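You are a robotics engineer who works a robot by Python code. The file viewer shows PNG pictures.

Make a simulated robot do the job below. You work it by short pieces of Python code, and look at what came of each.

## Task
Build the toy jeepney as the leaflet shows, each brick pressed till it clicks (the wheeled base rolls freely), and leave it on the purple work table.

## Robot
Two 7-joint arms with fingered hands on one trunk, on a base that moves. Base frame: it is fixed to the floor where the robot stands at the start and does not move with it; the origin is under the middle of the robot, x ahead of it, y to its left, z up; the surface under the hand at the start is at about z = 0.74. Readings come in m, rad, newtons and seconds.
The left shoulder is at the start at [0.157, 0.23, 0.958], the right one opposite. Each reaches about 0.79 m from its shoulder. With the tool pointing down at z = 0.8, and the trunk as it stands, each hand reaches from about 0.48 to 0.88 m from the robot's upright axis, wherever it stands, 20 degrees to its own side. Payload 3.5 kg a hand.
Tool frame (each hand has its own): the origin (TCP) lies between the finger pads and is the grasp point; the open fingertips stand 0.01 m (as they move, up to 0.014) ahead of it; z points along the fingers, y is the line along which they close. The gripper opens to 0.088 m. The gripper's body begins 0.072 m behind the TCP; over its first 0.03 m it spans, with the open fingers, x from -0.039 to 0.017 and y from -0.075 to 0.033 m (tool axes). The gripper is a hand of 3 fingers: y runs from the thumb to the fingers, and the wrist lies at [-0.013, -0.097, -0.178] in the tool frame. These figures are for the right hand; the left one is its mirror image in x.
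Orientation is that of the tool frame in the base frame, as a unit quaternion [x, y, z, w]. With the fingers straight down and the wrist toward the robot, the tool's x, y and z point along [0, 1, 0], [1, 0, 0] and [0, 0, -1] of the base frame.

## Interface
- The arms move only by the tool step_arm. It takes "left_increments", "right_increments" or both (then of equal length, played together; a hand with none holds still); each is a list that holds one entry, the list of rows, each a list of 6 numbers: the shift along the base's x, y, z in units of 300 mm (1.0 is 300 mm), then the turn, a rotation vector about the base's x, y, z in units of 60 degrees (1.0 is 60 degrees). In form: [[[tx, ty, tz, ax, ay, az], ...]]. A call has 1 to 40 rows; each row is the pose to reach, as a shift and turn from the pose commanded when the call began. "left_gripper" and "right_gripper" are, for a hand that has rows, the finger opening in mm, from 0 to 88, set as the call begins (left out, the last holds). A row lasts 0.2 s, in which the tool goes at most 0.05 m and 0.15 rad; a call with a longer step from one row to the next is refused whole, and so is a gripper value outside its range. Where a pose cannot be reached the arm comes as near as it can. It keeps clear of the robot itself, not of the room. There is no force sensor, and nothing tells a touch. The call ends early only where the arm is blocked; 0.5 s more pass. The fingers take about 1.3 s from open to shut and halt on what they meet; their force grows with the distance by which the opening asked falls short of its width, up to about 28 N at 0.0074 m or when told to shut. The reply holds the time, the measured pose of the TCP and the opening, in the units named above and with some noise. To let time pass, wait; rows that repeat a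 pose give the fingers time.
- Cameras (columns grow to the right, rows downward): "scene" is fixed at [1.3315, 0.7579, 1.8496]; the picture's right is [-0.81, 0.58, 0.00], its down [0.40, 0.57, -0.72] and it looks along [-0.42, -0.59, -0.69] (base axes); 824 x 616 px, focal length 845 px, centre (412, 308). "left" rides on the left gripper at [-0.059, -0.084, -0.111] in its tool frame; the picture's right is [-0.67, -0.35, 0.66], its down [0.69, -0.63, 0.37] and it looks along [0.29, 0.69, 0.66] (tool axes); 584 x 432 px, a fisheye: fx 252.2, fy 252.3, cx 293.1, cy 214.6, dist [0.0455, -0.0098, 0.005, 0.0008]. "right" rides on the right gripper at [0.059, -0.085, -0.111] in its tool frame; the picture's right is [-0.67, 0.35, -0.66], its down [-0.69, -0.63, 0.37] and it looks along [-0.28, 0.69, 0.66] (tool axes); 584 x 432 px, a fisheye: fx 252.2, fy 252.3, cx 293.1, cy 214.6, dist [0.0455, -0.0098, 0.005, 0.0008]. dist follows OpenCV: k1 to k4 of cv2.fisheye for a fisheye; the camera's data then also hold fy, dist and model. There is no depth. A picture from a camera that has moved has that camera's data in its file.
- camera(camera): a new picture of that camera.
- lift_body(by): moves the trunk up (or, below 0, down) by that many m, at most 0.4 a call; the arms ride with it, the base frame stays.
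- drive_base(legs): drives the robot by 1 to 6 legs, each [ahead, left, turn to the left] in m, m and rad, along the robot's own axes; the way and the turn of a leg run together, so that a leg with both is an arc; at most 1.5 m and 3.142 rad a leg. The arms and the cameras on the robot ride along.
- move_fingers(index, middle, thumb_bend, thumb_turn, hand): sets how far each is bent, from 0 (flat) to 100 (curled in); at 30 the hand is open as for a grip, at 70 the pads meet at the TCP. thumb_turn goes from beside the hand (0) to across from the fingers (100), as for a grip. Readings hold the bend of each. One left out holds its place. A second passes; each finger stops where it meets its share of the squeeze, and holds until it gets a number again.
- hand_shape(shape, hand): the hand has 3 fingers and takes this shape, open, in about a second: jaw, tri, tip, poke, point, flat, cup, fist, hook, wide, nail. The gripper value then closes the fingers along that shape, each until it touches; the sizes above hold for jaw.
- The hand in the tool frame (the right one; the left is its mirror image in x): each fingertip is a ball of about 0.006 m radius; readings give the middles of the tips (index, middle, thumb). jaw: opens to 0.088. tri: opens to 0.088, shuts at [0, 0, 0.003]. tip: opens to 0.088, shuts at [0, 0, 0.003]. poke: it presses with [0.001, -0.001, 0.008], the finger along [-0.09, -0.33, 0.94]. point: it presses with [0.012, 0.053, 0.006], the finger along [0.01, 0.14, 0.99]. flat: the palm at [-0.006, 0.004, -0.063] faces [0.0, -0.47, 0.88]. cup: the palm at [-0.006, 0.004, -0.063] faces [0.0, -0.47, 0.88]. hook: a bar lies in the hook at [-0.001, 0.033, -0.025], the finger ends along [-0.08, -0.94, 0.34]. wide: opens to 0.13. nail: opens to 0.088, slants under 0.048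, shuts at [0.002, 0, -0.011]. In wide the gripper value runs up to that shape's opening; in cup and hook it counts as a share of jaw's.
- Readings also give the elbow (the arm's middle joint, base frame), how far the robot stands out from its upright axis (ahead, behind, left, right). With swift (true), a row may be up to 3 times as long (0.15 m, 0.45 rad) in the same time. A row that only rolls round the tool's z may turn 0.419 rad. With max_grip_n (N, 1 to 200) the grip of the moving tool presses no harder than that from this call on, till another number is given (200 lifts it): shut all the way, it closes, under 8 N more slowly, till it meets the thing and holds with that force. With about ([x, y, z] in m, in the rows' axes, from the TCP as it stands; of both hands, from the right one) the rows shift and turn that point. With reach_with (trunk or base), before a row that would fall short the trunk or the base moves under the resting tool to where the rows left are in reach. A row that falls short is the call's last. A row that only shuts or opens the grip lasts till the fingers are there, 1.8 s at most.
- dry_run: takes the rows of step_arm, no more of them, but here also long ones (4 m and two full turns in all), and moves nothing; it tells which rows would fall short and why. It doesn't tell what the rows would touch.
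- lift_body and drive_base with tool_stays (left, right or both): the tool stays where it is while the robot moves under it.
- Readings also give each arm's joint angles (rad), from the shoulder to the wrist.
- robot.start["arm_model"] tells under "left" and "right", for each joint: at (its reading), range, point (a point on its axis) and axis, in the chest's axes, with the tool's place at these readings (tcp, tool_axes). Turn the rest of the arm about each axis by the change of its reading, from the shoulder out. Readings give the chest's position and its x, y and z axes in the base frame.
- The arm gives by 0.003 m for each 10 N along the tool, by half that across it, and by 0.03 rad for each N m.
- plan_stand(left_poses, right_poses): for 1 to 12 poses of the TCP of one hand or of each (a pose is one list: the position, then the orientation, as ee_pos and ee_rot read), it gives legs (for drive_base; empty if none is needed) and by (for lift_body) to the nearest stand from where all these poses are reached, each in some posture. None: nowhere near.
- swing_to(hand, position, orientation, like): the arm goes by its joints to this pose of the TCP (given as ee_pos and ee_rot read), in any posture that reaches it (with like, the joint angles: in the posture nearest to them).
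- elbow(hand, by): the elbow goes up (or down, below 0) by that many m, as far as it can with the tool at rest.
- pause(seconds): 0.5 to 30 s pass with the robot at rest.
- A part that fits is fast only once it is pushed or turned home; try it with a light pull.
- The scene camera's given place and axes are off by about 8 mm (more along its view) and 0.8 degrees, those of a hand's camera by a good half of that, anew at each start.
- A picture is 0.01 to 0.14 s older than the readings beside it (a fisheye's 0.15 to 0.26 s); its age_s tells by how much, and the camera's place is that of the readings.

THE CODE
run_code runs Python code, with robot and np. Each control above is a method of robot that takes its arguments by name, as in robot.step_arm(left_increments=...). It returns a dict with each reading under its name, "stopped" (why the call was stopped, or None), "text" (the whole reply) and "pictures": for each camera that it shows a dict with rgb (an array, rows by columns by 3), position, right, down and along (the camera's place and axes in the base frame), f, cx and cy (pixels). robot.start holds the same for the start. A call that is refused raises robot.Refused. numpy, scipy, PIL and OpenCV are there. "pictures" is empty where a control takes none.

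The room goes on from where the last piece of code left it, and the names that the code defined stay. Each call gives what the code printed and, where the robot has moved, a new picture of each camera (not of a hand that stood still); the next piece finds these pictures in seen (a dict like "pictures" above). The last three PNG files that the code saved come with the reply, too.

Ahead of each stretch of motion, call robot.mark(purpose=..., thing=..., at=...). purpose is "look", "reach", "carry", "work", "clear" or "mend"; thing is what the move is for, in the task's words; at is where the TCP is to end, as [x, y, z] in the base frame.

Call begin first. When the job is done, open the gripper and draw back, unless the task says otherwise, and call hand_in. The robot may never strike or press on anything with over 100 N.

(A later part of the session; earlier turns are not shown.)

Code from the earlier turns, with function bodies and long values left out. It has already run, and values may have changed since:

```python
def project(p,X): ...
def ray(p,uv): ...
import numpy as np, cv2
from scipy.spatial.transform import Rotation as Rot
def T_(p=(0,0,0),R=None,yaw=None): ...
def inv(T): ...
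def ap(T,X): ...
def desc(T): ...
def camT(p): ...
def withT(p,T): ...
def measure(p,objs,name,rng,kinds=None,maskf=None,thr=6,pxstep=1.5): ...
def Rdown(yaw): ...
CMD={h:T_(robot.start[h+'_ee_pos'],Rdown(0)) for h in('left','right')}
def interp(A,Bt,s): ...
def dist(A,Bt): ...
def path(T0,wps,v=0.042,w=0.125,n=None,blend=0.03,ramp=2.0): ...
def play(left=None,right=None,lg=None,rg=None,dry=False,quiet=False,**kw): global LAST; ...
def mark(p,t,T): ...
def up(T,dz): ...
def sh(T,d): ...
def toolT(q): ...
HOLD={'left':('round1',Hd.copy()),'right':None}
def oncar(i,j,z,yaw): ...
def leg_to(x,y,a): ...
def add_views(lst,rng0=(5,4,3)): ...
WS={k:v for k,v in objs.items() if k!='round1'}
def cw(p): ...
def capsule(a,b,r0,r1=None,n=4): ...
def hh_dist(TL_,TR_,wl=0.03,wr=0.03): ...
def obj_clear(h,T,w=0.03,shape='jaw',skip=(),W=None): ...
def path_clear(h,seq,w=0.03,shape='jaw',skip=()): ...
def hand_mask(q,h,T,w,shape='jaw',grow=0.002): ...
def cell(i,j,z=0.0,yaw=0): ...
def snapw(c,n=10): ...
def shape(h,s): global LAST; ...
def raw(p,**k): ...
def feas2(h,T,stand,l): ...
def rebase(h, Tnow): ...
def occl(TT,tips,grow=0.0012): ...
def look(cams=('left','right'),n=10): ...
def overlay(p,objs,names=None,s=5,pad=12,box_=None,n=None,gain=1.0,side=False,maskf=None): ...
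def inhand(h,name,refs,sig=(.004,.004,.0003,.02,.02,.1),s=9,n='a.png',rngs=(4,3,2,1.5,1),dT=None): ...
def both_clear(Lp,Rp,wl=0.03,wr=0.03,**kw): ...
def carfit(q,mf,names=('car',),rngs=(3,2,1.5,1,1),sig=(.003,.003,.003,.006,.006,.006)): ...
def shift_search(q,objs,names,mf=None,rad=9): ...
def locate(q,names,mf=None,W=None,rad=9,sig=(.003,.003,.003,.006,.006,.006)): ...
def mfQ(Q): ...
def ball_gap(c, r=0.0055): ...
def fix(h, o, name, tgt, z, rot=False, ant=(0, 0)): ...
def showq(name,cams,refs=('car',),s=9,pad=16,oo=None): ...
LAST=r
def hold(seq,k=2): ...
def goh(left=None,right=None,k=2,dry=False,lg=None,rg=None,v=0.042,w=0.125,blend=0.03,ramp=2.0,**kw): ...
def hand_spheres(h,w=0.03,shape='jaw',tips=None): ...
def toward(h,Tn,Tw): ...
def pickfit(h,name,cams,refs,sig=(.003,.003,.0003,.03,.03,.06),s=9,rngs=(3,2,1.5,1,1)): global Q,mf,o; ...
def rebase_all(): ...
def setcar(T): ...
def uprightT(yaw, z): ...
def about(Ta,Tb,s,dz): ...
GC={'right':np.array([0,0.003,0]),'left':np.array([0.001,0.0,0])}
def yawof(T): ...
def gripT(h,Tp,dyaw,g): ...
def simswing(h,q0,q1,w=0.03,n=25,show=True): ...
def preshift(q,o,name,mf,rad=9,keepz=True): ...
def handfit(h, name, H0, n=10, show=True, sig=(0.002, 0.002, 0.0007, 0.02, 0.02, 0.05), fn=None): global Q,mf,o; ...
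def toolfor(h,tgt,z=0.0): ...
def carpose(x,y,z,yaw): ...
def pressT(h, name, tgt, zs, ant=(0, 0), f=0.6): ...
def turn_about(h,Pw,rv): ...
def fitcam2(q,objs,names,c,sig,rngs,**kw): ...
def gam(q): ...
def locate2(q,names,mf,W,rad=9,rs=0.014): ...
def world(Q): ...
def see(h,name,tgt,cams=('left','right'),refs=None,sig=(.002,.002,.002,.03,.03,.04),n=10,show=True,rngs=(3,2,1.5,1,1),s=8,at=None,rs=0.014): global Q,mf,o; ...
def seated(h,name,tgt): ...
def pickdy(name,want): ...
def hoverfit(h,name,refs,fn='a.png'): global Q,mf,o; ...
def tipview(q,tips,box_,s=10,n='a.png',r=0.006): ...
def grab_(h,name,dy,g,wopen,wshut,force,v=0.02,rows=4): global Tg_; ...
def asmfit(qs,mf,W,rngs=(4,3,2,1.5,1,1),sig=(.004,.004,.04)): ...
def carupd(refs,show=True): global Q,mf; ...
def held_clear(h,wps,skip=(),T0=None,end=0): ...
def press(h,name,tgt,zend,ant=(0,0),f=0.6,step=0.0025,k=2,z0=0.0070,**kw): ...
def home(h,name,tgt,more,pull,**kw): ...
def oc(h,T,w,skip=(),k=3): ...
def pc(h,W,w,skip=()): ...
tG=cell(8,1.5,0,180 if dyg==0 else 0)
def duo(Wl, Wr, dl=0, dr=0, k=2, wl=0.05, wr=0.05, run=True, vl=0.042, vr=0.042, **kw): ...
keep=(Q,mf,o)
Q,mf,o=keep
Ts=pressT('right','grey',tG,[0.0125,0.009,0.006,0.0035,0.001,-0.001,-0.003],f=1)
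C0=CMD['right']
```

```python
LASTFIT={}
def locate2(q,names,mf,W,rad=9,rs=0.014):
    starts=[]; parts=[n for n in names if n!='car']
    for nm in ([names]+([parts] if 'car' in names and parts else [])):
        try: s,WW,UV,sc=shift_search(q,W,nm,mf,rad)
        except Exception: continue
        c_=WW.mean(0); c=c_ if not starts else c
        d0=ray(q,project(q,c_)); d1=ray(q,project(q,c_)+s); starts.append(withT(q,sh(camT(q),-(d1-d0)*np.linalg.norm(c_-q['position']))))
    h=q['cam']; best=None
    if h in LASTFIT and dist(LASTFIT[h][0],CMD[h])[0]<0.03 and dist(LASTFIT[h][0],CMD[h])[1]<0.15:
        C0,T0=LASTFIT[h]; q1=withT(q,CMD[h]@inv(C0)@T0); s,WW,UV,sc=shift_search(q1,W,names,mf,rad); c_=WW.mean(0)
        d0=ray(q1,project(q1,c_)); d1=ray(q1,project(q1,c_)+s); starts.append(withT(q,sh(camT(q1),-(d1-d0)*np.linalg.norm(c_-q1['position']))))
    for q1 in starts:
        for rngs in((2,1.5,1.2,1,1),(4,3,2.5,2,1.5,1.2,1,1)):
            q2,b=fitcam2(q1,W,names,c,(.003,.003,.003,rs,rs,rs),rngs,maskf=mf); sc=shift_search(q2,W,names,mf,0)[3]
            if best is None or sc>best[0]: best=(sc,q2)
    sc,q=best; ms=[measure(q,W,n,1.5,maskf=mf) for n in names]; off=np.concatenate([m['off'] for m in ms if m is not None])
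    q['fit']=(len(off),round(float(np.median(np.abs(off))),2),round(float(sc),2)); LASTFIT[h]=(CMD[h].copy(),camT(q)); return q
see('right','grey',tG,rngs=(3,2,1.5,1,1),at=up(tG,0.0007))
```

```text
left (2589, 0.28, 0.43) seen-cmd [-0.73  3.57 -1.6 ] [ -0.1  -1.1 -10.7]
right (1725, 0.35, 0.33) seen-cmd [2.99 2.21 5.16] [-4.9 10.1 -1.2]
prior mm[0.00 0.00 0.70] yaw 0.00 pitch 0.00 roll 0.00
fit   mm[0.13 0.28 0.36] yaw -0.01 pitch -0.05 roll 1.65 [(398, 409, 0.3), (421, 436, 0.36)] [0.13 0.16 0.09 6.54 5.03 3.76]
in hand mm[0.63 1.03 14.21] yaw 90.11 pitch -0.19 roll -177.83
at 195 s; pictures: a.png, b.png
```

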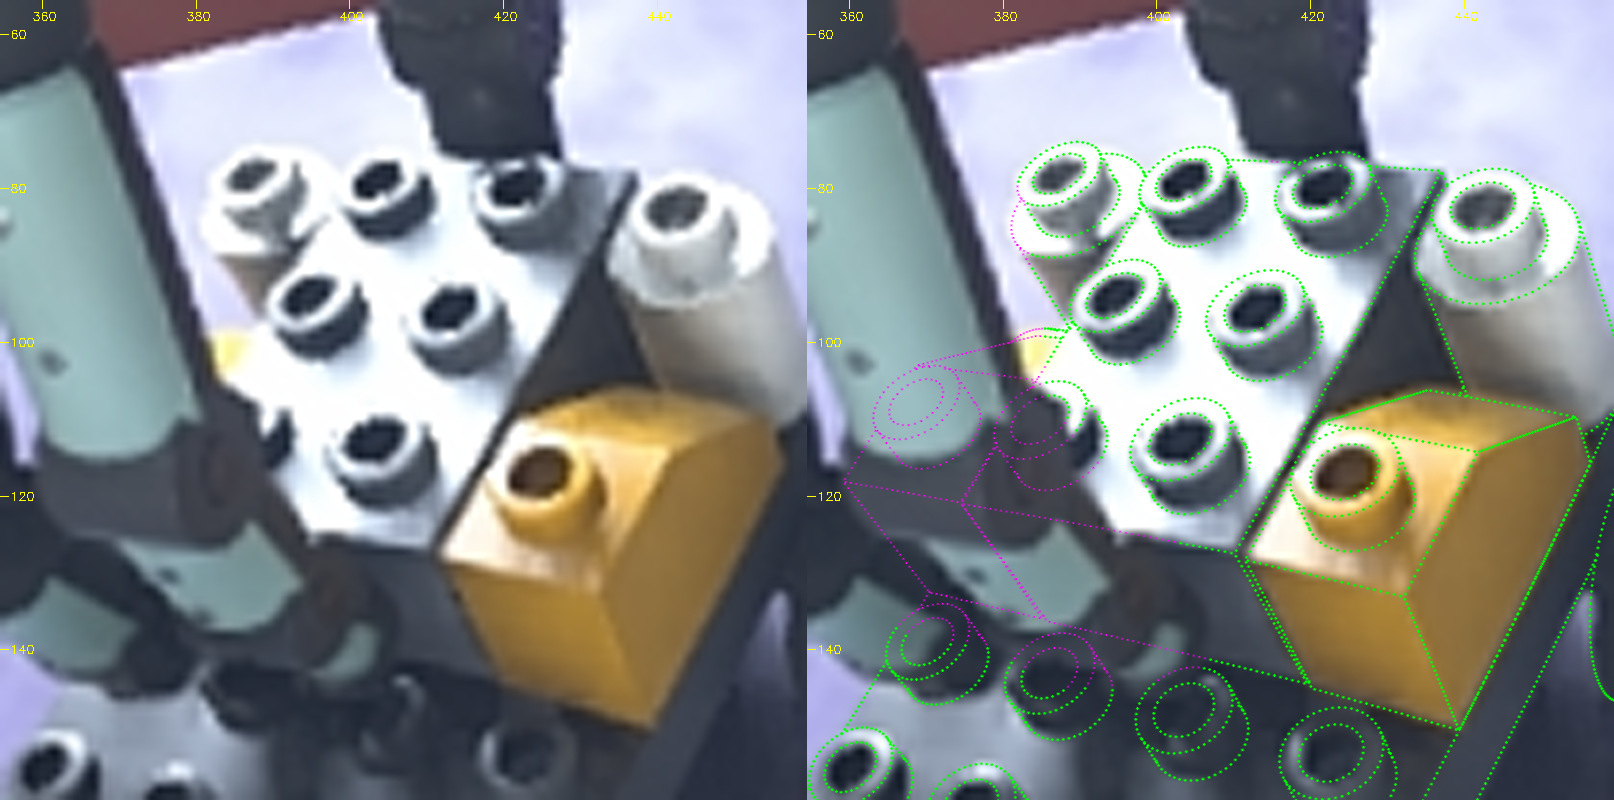

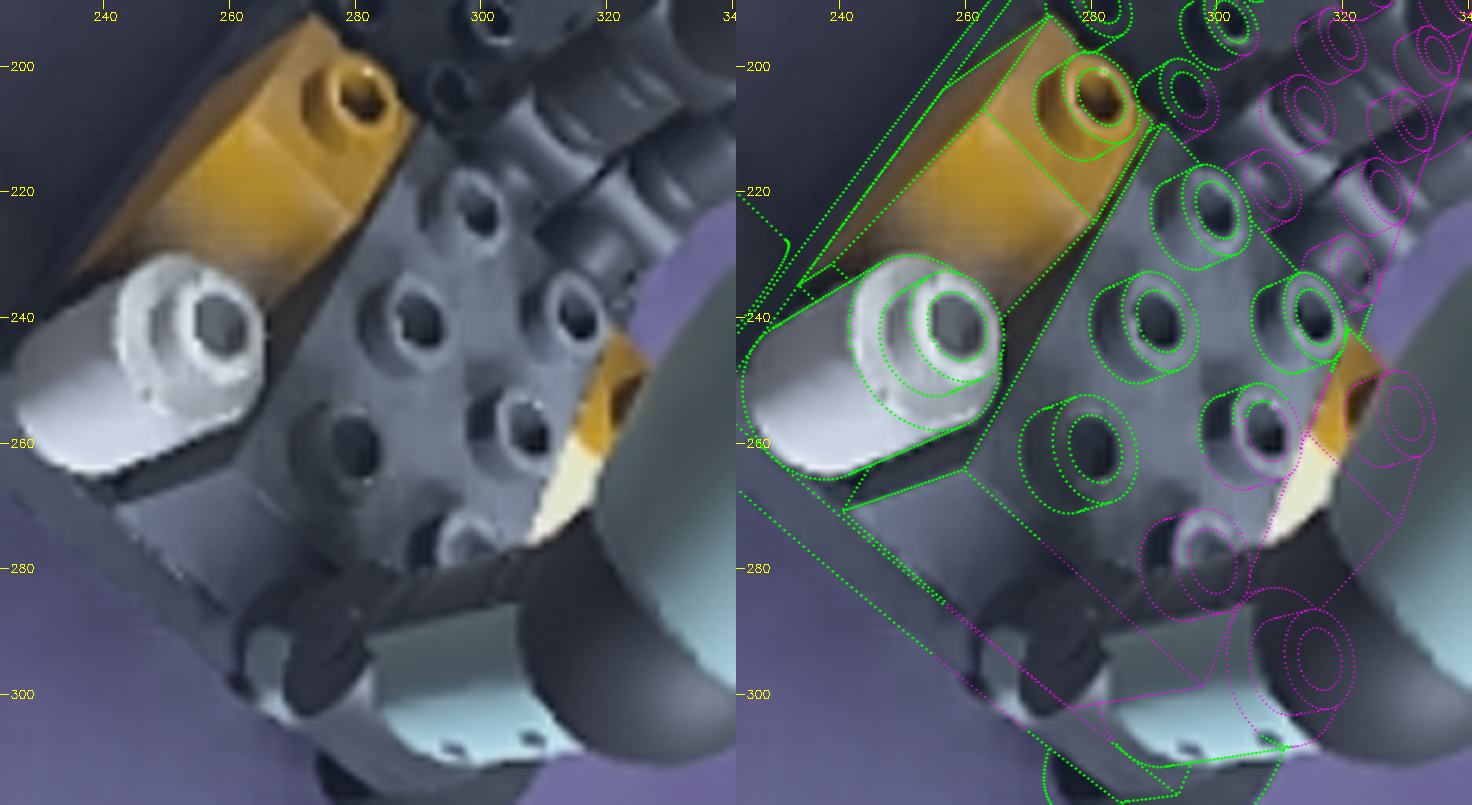

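```python
P=o['grey'][1]; rv=Rot.from_matrix(tG[:3,:3]@P[:3,:3].T).as_rotvec(); rv[2]=0
T1=up(turn_about('right',ap(P,[[0,0,0.012]])[0],rv*1.2),-0.0035)
r=play(right=hold([interp(CMD['right'],T1,.5),T1],2))
see('right','grey',tG,rngs=(3,2,1.5,1,1),at=tG); print(LAST['left_fingertips'])
```

```text
t=196.5 stopped: None
  right [0.8059, 0.2252, 0.7855] err mm [-2.2 -0.6  9.9] rot mrad [-13.   4.  -2.] w 0.0414 tips [[7.3, 25.3, 2.3], [-7.0, 26.4, 3.0], [-1.3, -27.1, 1.2]]
left (2592, 0.3, 0.41) seen-cmd [-0.12  3.65 -1.36] [  1.9   0.2 -10.9]
right (1737, 0.33, 0.33) seen-cmd [3.78 2.56 9.55] [ -8.3  12.8 -10.9]
prior mm[0.00 0.00 0.00] yaw 0.00 pitch 0.00 roll 0.00
fit   mm[-0.01 -0.09 0.23] yaw -0.17 pitch -0.11 roll 1.25 [(365, 374, 0.3), (404, 413, 0.34)] [0.13 0.16 0.09 6.41 4.93 3.86]
in hand mm[0.13 1.45 15.26] yaw 89.68 pitch -0.28 roll -176.17
[[-0.0065, 0.0321, 0.0039], [0.0069, 0.0364, 0.0029], [0.0, -0.0344, 0.0034]]
at 196 s; pictures: scene, a.png, b.png
```

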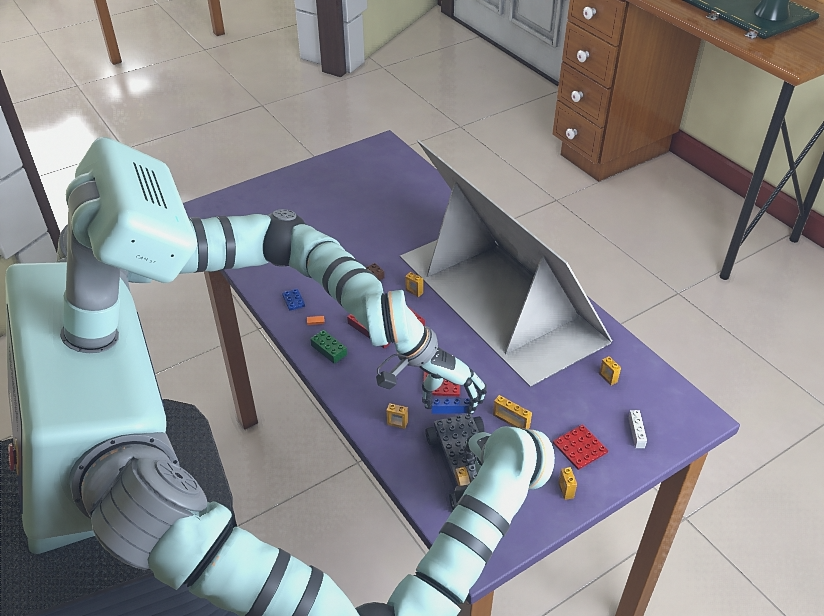

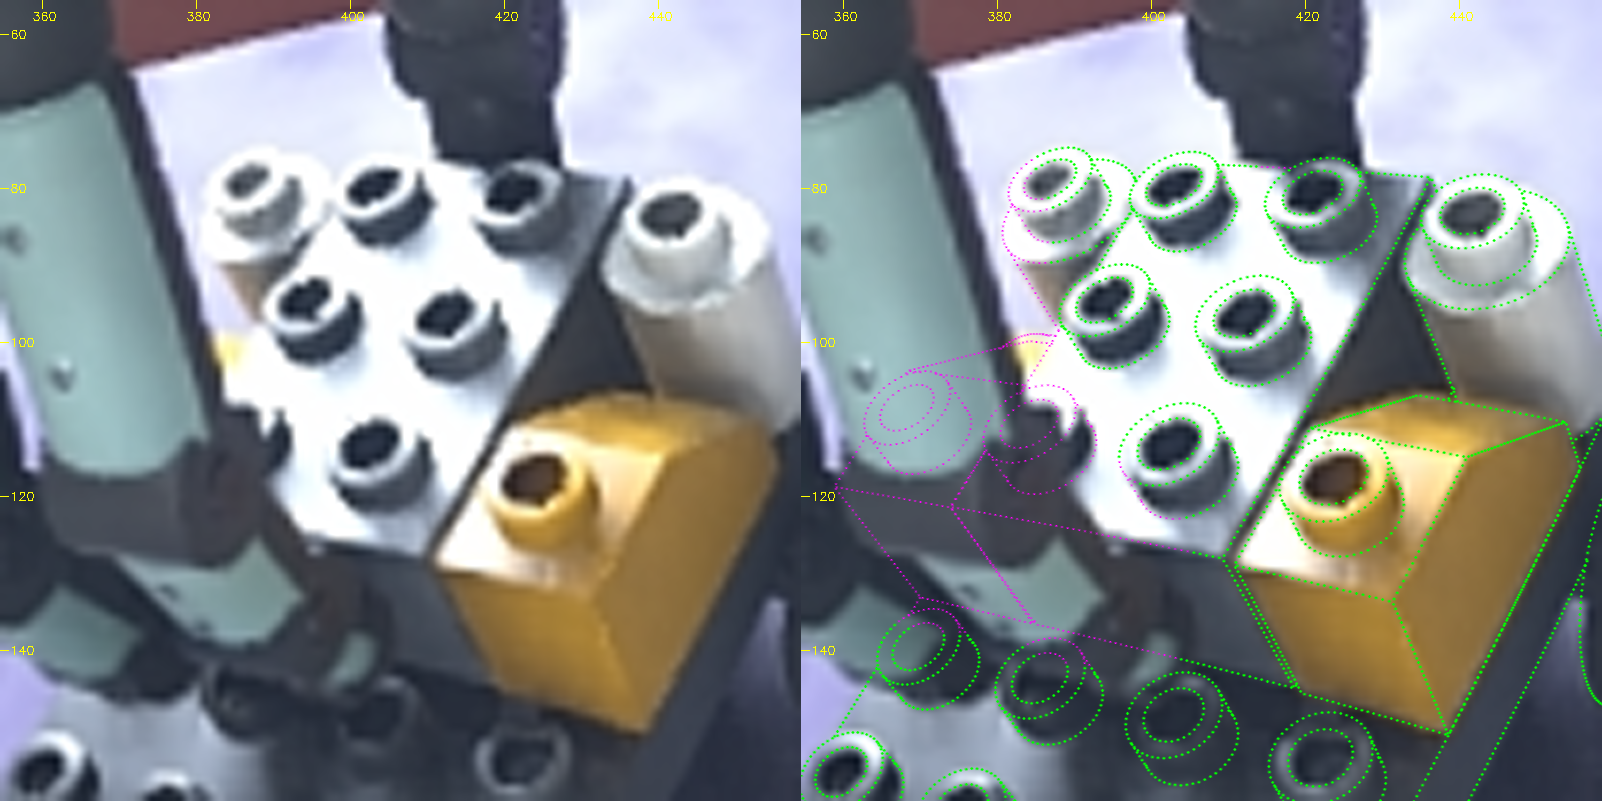

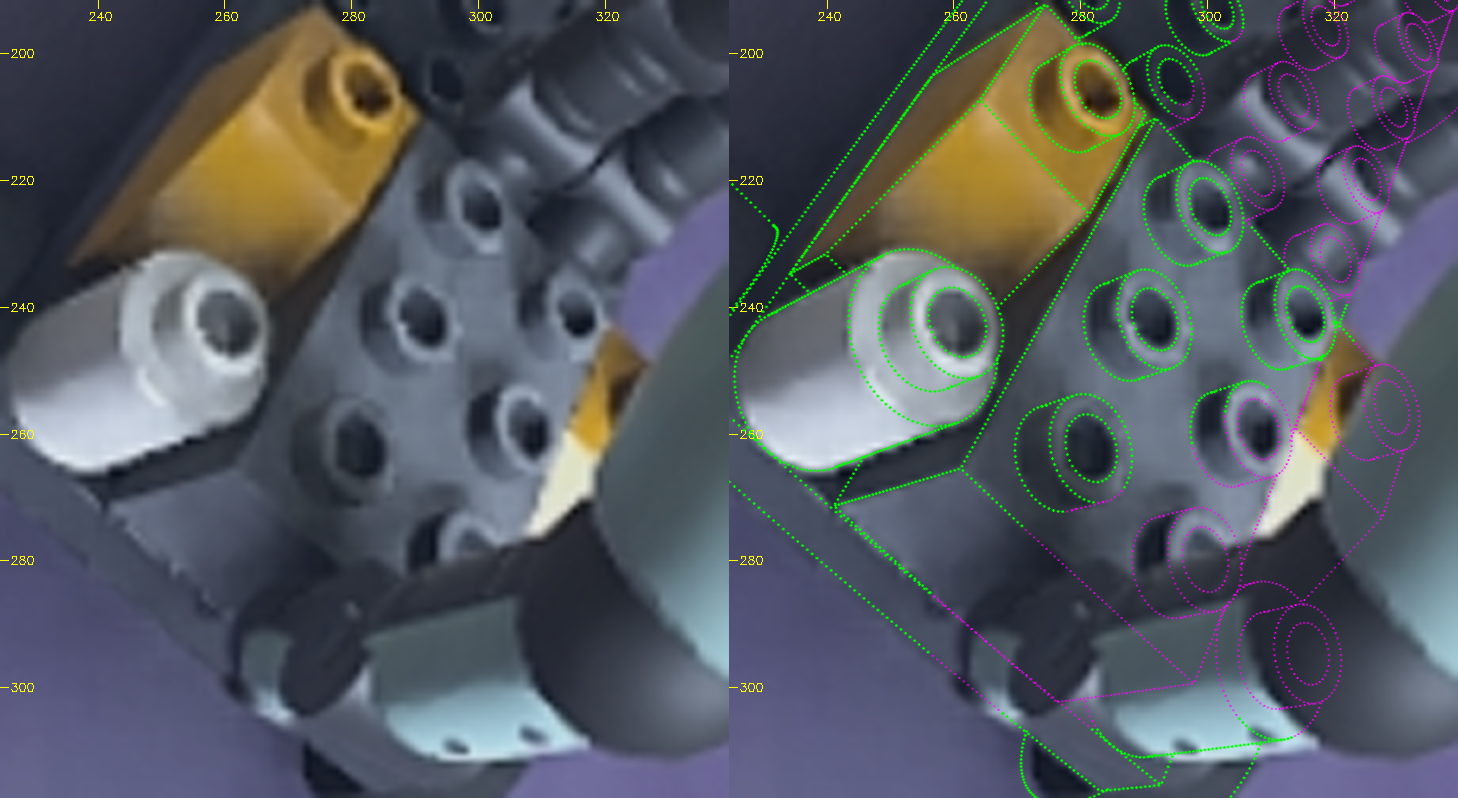

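```python
Tp=up(Ts[-1],0.0043); C0=CMD['right']
r=play(right=hold([interp(C0,Tp,s) for s in(.35,.7,1)],2))
see('right','grey',tG,rngs=(3,2,1.5,1,1),at=tG,rs=0.02); print(LAST['left_fingertips'])
```

```text
t=198.0 stopped: None
  right [0.8077, 0.2263, 0.7887] err mm [-0.3  0.5 -0.2] rot mrad [ 1. -3. -5.] w 0.0414 tips [[7.1, 27.2, 3.2], [-7.2, 27.1, 3.2], [0.0, -27.4, 2.9]]
left (2716, 0.29, 0.42) seen-cmd [-2.13  2.76 -1.49] [-13.2   1.8  -6.8]
right (1744, 0.32, 0.32) seen-cmd [ 3.31  2.91 -2.34] [-7.4 11.6 -6.3]
prior mm[0.00 0.00 0.00] yaw 0.00 pitch 0.00 roll 0.00
fit   mm[0.13 -0.06 0.27] yaw 0.04 pitch -0.44 roll 1.17 [(385, 400, 0.27), (430, 435, 0.27)] [0.12 0.15 0.09 6.22 4.71 3.63]
in hand mm[0.27 1.74 16.61] yaw 89.77 pitch 0.04 roll -178.28
[[-0.0065, 0.0321, 0.0039], [0.0079, 0.0369, 0.003], [0.0003, -0.0334, 0.0022]]
at 198 s; pictures: scene, right, a.png, b.png
```

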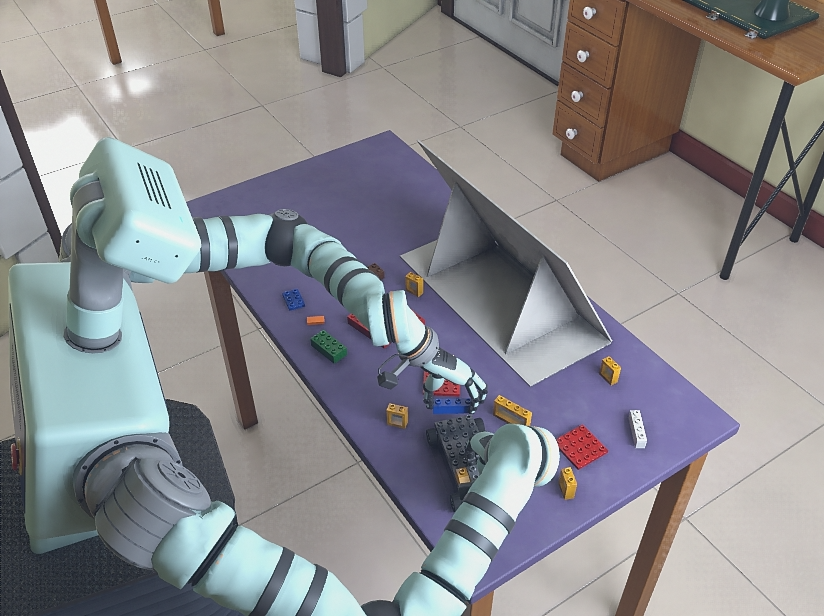

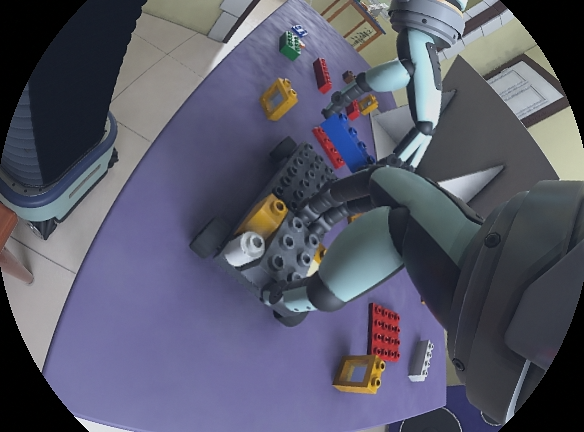

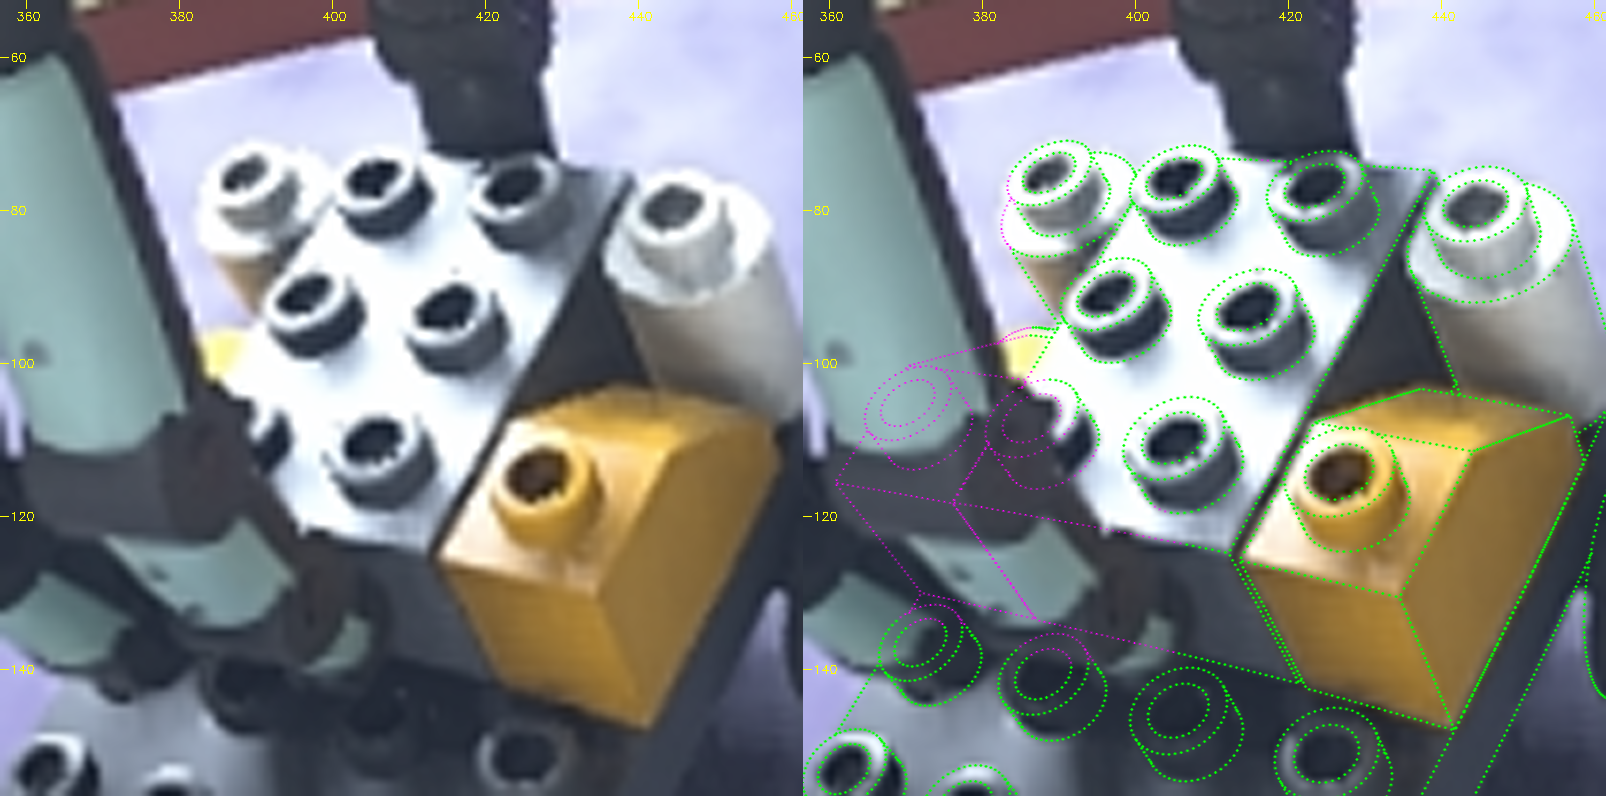

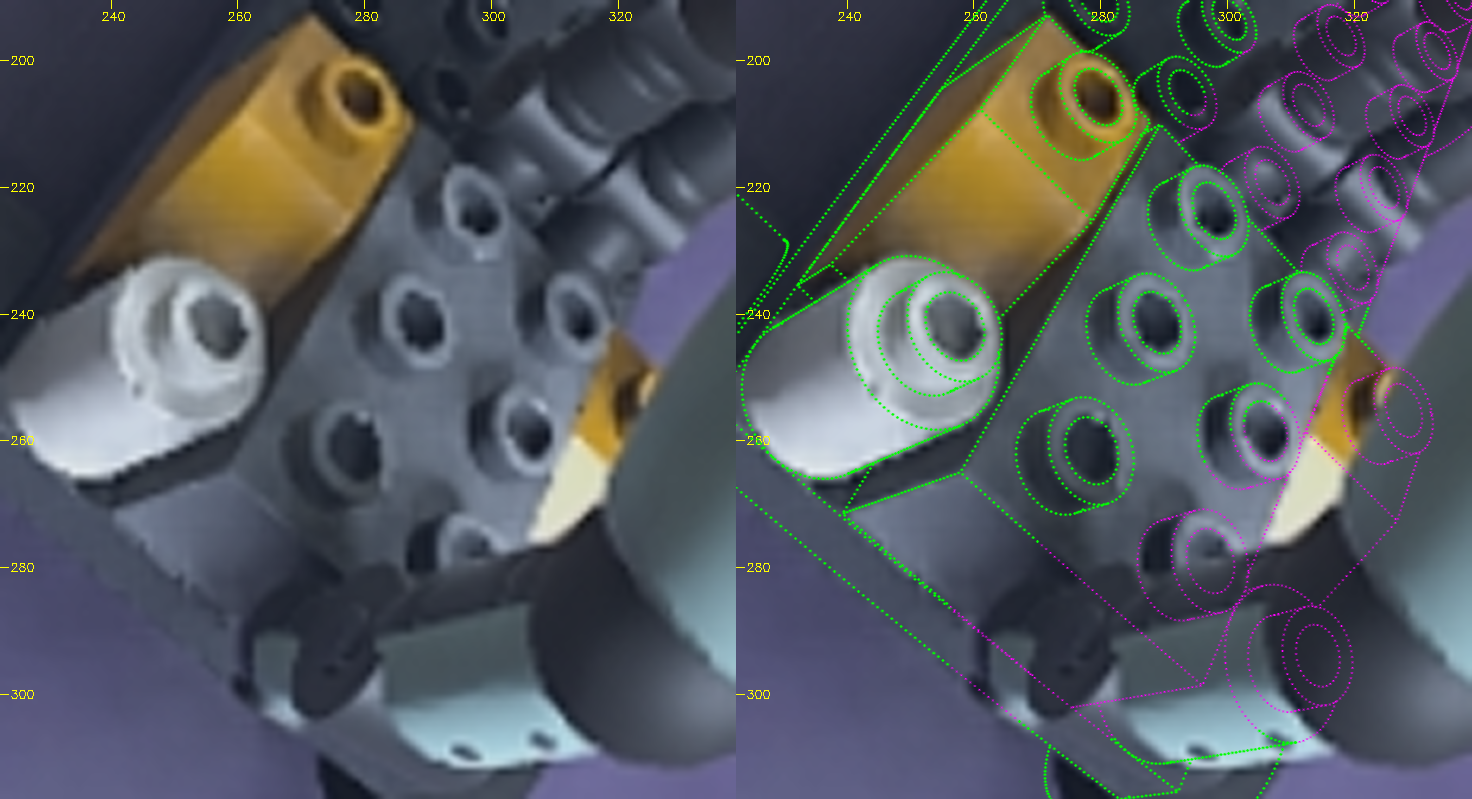

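```python
eR=toolT(Q['right'])[:3,3]-CMD['right'][:3,3]; eR[2]=-0.001   # seen minus commanded, unloaded
WS['grey']=('b23',tG.copy()); HOLD['right']=None
def topT(h,x,y,z,yaw,e):
    R=Rdown(yaw); return T_(ap(WS['car'][1],[[x,y,z]])[0]-R@GC[h]-e,R)
cy=yawof(WS['car'][1])
A=up(CMD['right'],-0.0012); T0=topT('right',0.056,-0.006,0.040,cy+180,eR)
mark('work','grey 2x3 brick',up(T0,-0.01))
play(right=[A,A,up(A,0.002),up(A,0.012),up(A,0.022)],rg=58,quiet=True)
play(right=[interp(CMD['right'],T0,s) for s in(.3,.6,.9,1)],rg=0,quiet=True)
r=play(right=hold([up(T0,-z) for z in(.004,.008,.011,.014,.017)],2))
see(None,'grey',tG,rngs=(3,2,1.5,1,1),at=tG); print(LAST['left_fingertips'])
print((ap(inv(WS['car'][1])@toolT(Q['right']),np.array(LAST['right_fingertips']))*1000).round(1))
```

```text
t=202.9 stopped: None
  right [0.8144, 0.2226, 0.8016] err mm [ 0.4 -1.5  7.9] rot mrad [ 2.  2. -2.] w 0.0 tips [[7.6, -0.3, 3.3], [-6.8, 1.3, 3.6], [-1.3, -6.3, 2.6]]
left (2764, 0.3, 0.44) seen-cmd [-1.66  0.07 -1.41] [-1.4 -2.3 -9.3]
right (1772, 0.32, 0.4) seen-cmd [ 2.94 -1.09  6.49] [ 4.1  8.  -7.2]
prior mm[0.00 0.00 0.00] yaw 0.00 pitch 0.00 roll 0.00
fit   mm[-0.03 0.39 0.10] yaw 0.31 pitch -0.28 roll 0.53 [(259, 282, 0.32), (314, 318, 0.29)] [0.16 0.16 0.12 6.72 5.79 4.65]
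[[-0.0075, 0.0296, 0.0043], [0.0085, 0.0367, 0.0022], [-0.0012, -0.0326, 0.0027]]
[[ 54.6 -14.6  27.1]
 [ 53.1  -0.2  26.9]
 [ 60.6  -5.8  27.9]]
at 203 s; pictures: scene, right, a.png, b.png
```

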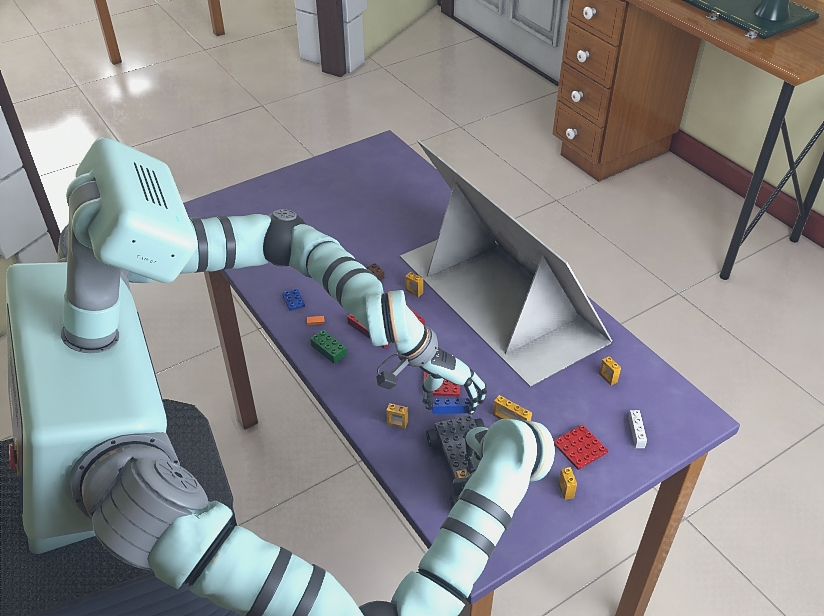

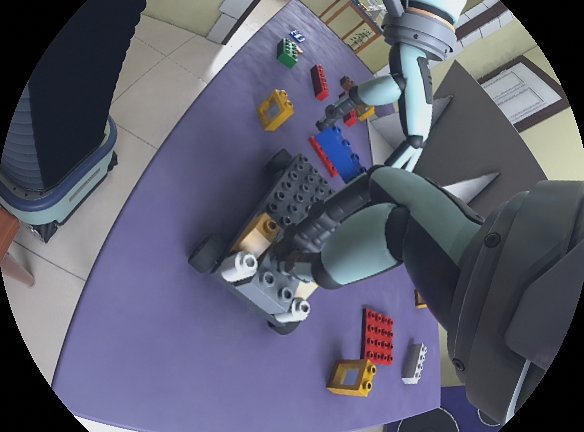

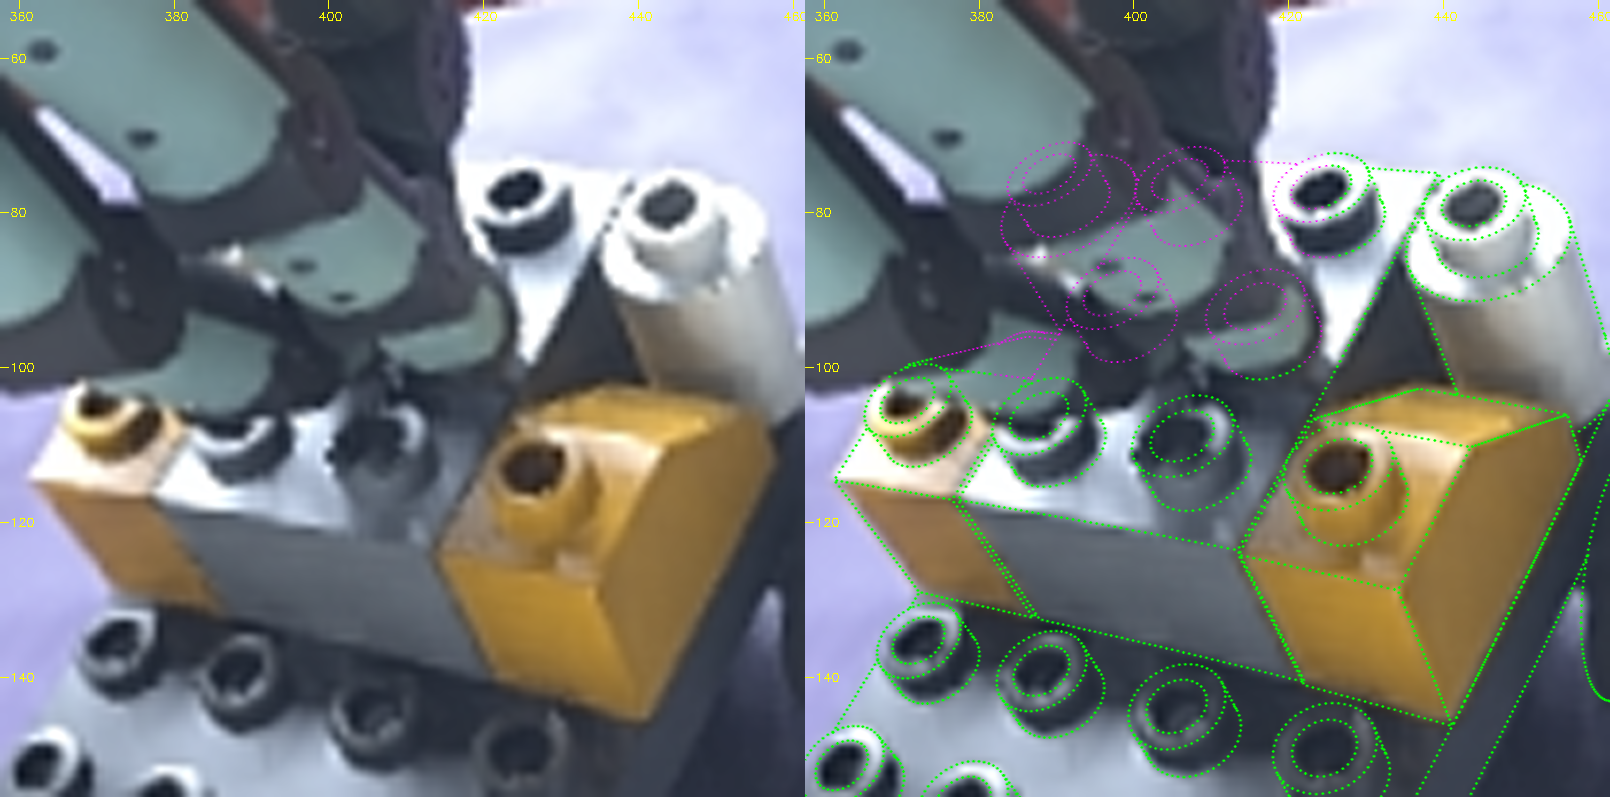

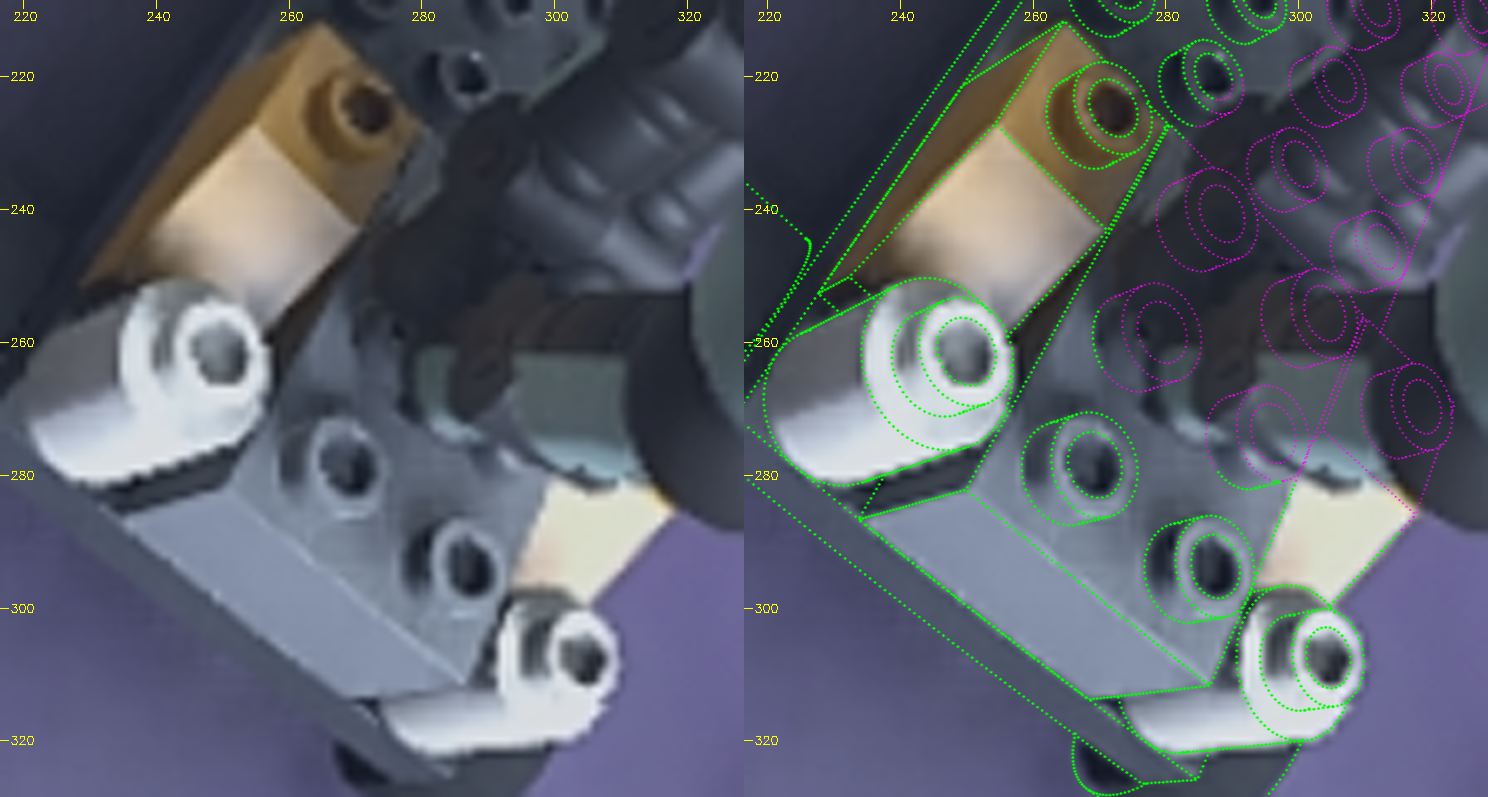

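```python
seated('right','grey',tG)
handfit('left','blue',HOLD['left'][1],fn='c.png'); print(LAST['left_bend'])
tB=cell(6,1.5,0,-90); print(desc(toolfor('left',tB)))
Tl=toolfor('left',tB,0.0095); Tl=sh(Tl,WS['car'][1][:3,:3]@[-0.016,0,0]); To=carpose(0.14,0.04,0.04,250)
R0=CMD['right']; L0=CMD['left']; Wl=[up(interp(L0,Tl,0.7),0.008),Tl]; Wr=[up(R0,0.03),To]
print(held_clear('left',Wl),oc('right',To,0.01),pc('left',Wl,0.064))
duo(Wl,Wr,dl=3,run=False,wl=0.07,wr=0.01); print(round(1000*hh_dist(toolfor('left',tB),To,0.08,0.01)))
```

```text
left blue shift [ 0.   -0.75] in hand mm[1.63 3.52 16.25] yaw -94.55 pitch -0.37 roll 179.67 [(416, 430, 0.25)] [0.51 0.23 0.44 6.77 7.77 4.37]
[47.0, 42.0, 47.0, 99.0]
mm[803.36 197.06 785.94] yaw -115.18 pitch 0.35 roll -179.66
[('car', np.float64(4.9)), ('slope1', np.float64(16.4)), ('slope2', np.float64(16.4)), ('grey', np.float64(16.4))] [(40, 'round2'), (43, 'grey'), (52, 'car')] [('slope1', 16), ('car', 16), ('grey', 22), ('winA', 38)]
rows 8 hand gap 65
every row is in reach
left fingertips at the last pose, as now bent (base frame): [[0.771, 0.204, 0.792], [0.76, 0.194, 0.793], [0.827, 0.17, 0.793]]
right fingertips at the last pose, as now bent (base frame): [[0.81, 0.318, 0.807], [0.796, 0.32, 0.807], [0.804, 0.326, 0.808]]
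52
at 203 s; pictures: scene, c.png
```

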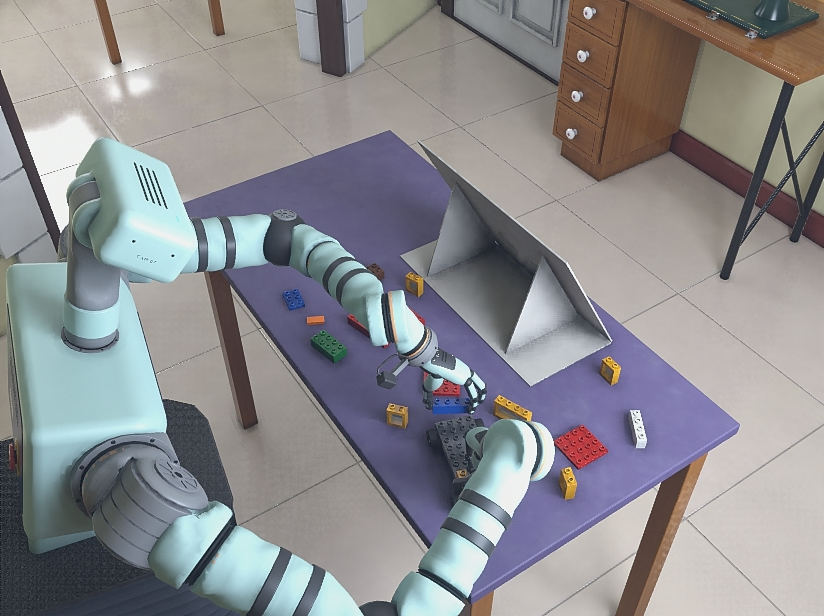

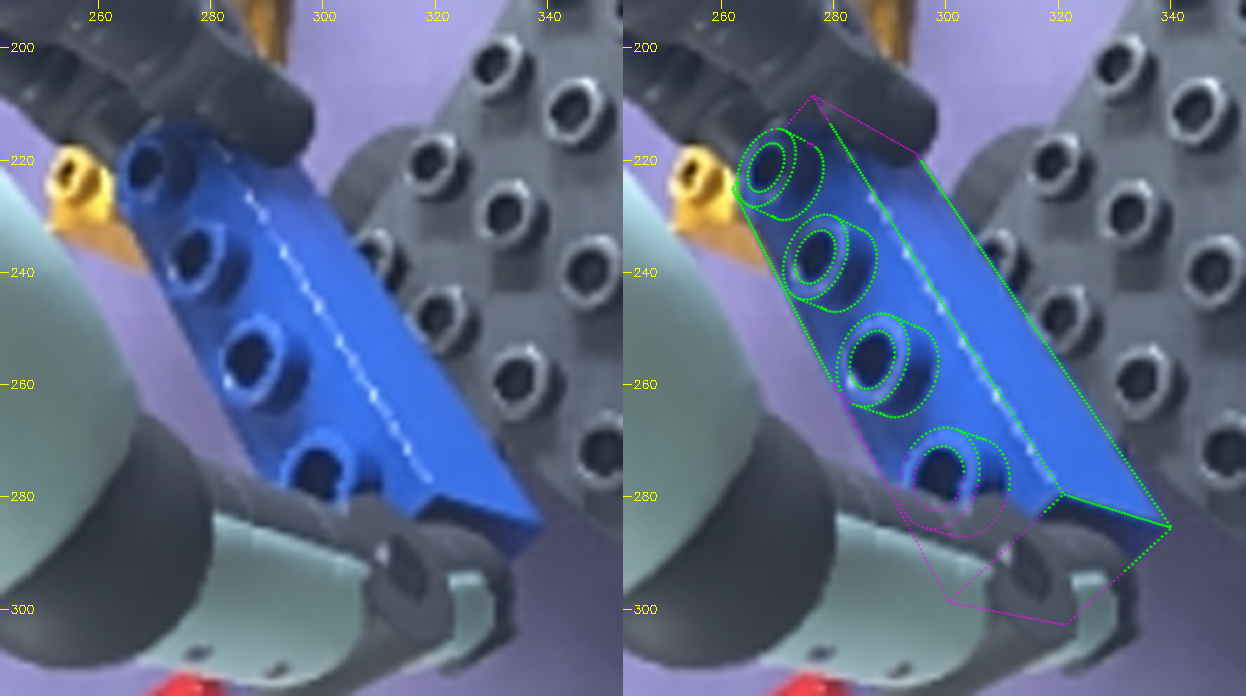

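```python
play(right=[up(R0,-0.003),up(R0,-0.004)],quiet=True)
mark('carry','blue 1x4 brick',toolfor('left',tB))
r=duo(Wl,Wr,dl=3,wl=0.07,wr=0.01,k=0)
LAST=robot.move_fingers(hand='left',index=35); print(LAST['left_bend'],LAST['left_fingertips'])
see('left','blue',tB,sig=(.002,.002,.002,.05,.05,.05),rngs=(4,3,2,1.5,1,1))
```

```text
rows 8 hand gap 65
t=206.2 stopped: None
  left [0.7974, 0.1849, 0.796] err mm [-0.3  2.8  0.6] rot mrad [-2. -1. -2.] w 0.0576 tips [[-7.3, 30.8, 4.0], [7.5, 36.9, 2.7], [0.3, -33.0, 2.9]]
  right [0.8039, 0.3197, 0.8095] err mm [ 0.9 -0.1 -0.2] rot mrad [-4.  1.  1.] w 0.0 tips [[7.0, -2.2, 2.5], [-6.7, 1.2, 2.1], [-1.9, -3.0, 0.8]]
[1.66, 0.143, -1.155, 1.264, 1.194, -1.686, 1.742] [1.047, 0.979, -0.335, 1.307, 2.274, -1.913, -0.478]
[38.0, 42.0, 46.0, 100.0] [[-0.0065, 0.0394, 0.0046], [0.0058, 0.0376, 0.0022], [0.0003, -0.033, 0.0029]]
left (838, 0.65, 0.03) seen-cmd [ 1.29 -6.59  1.7 ] [10.9  9.2 -9.3]
right (501, 0.65, 0.04) seen-cmd [ 0.71 -1.24 -2.97] [-17.8  18.5   0.9]
prior mm[3.31 -21.57 11.24] yaw -0.53 pitch 0.71 roll 0.40
fit   mm[1.53 -22.19 9.54] yaw -2.21 pitch 1.63 roll 1.00 [(446, 452, 0.33), (171, 281, 0.57)] [0.26 0.15 0.22 7.07 5.94 3.96]
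in hand mm[2.43 5.23 17.95] yaw -92.86 pitch -1.27 roll -179.71
at 207 s; pictures: scene, right, left, a.png, b.png
```

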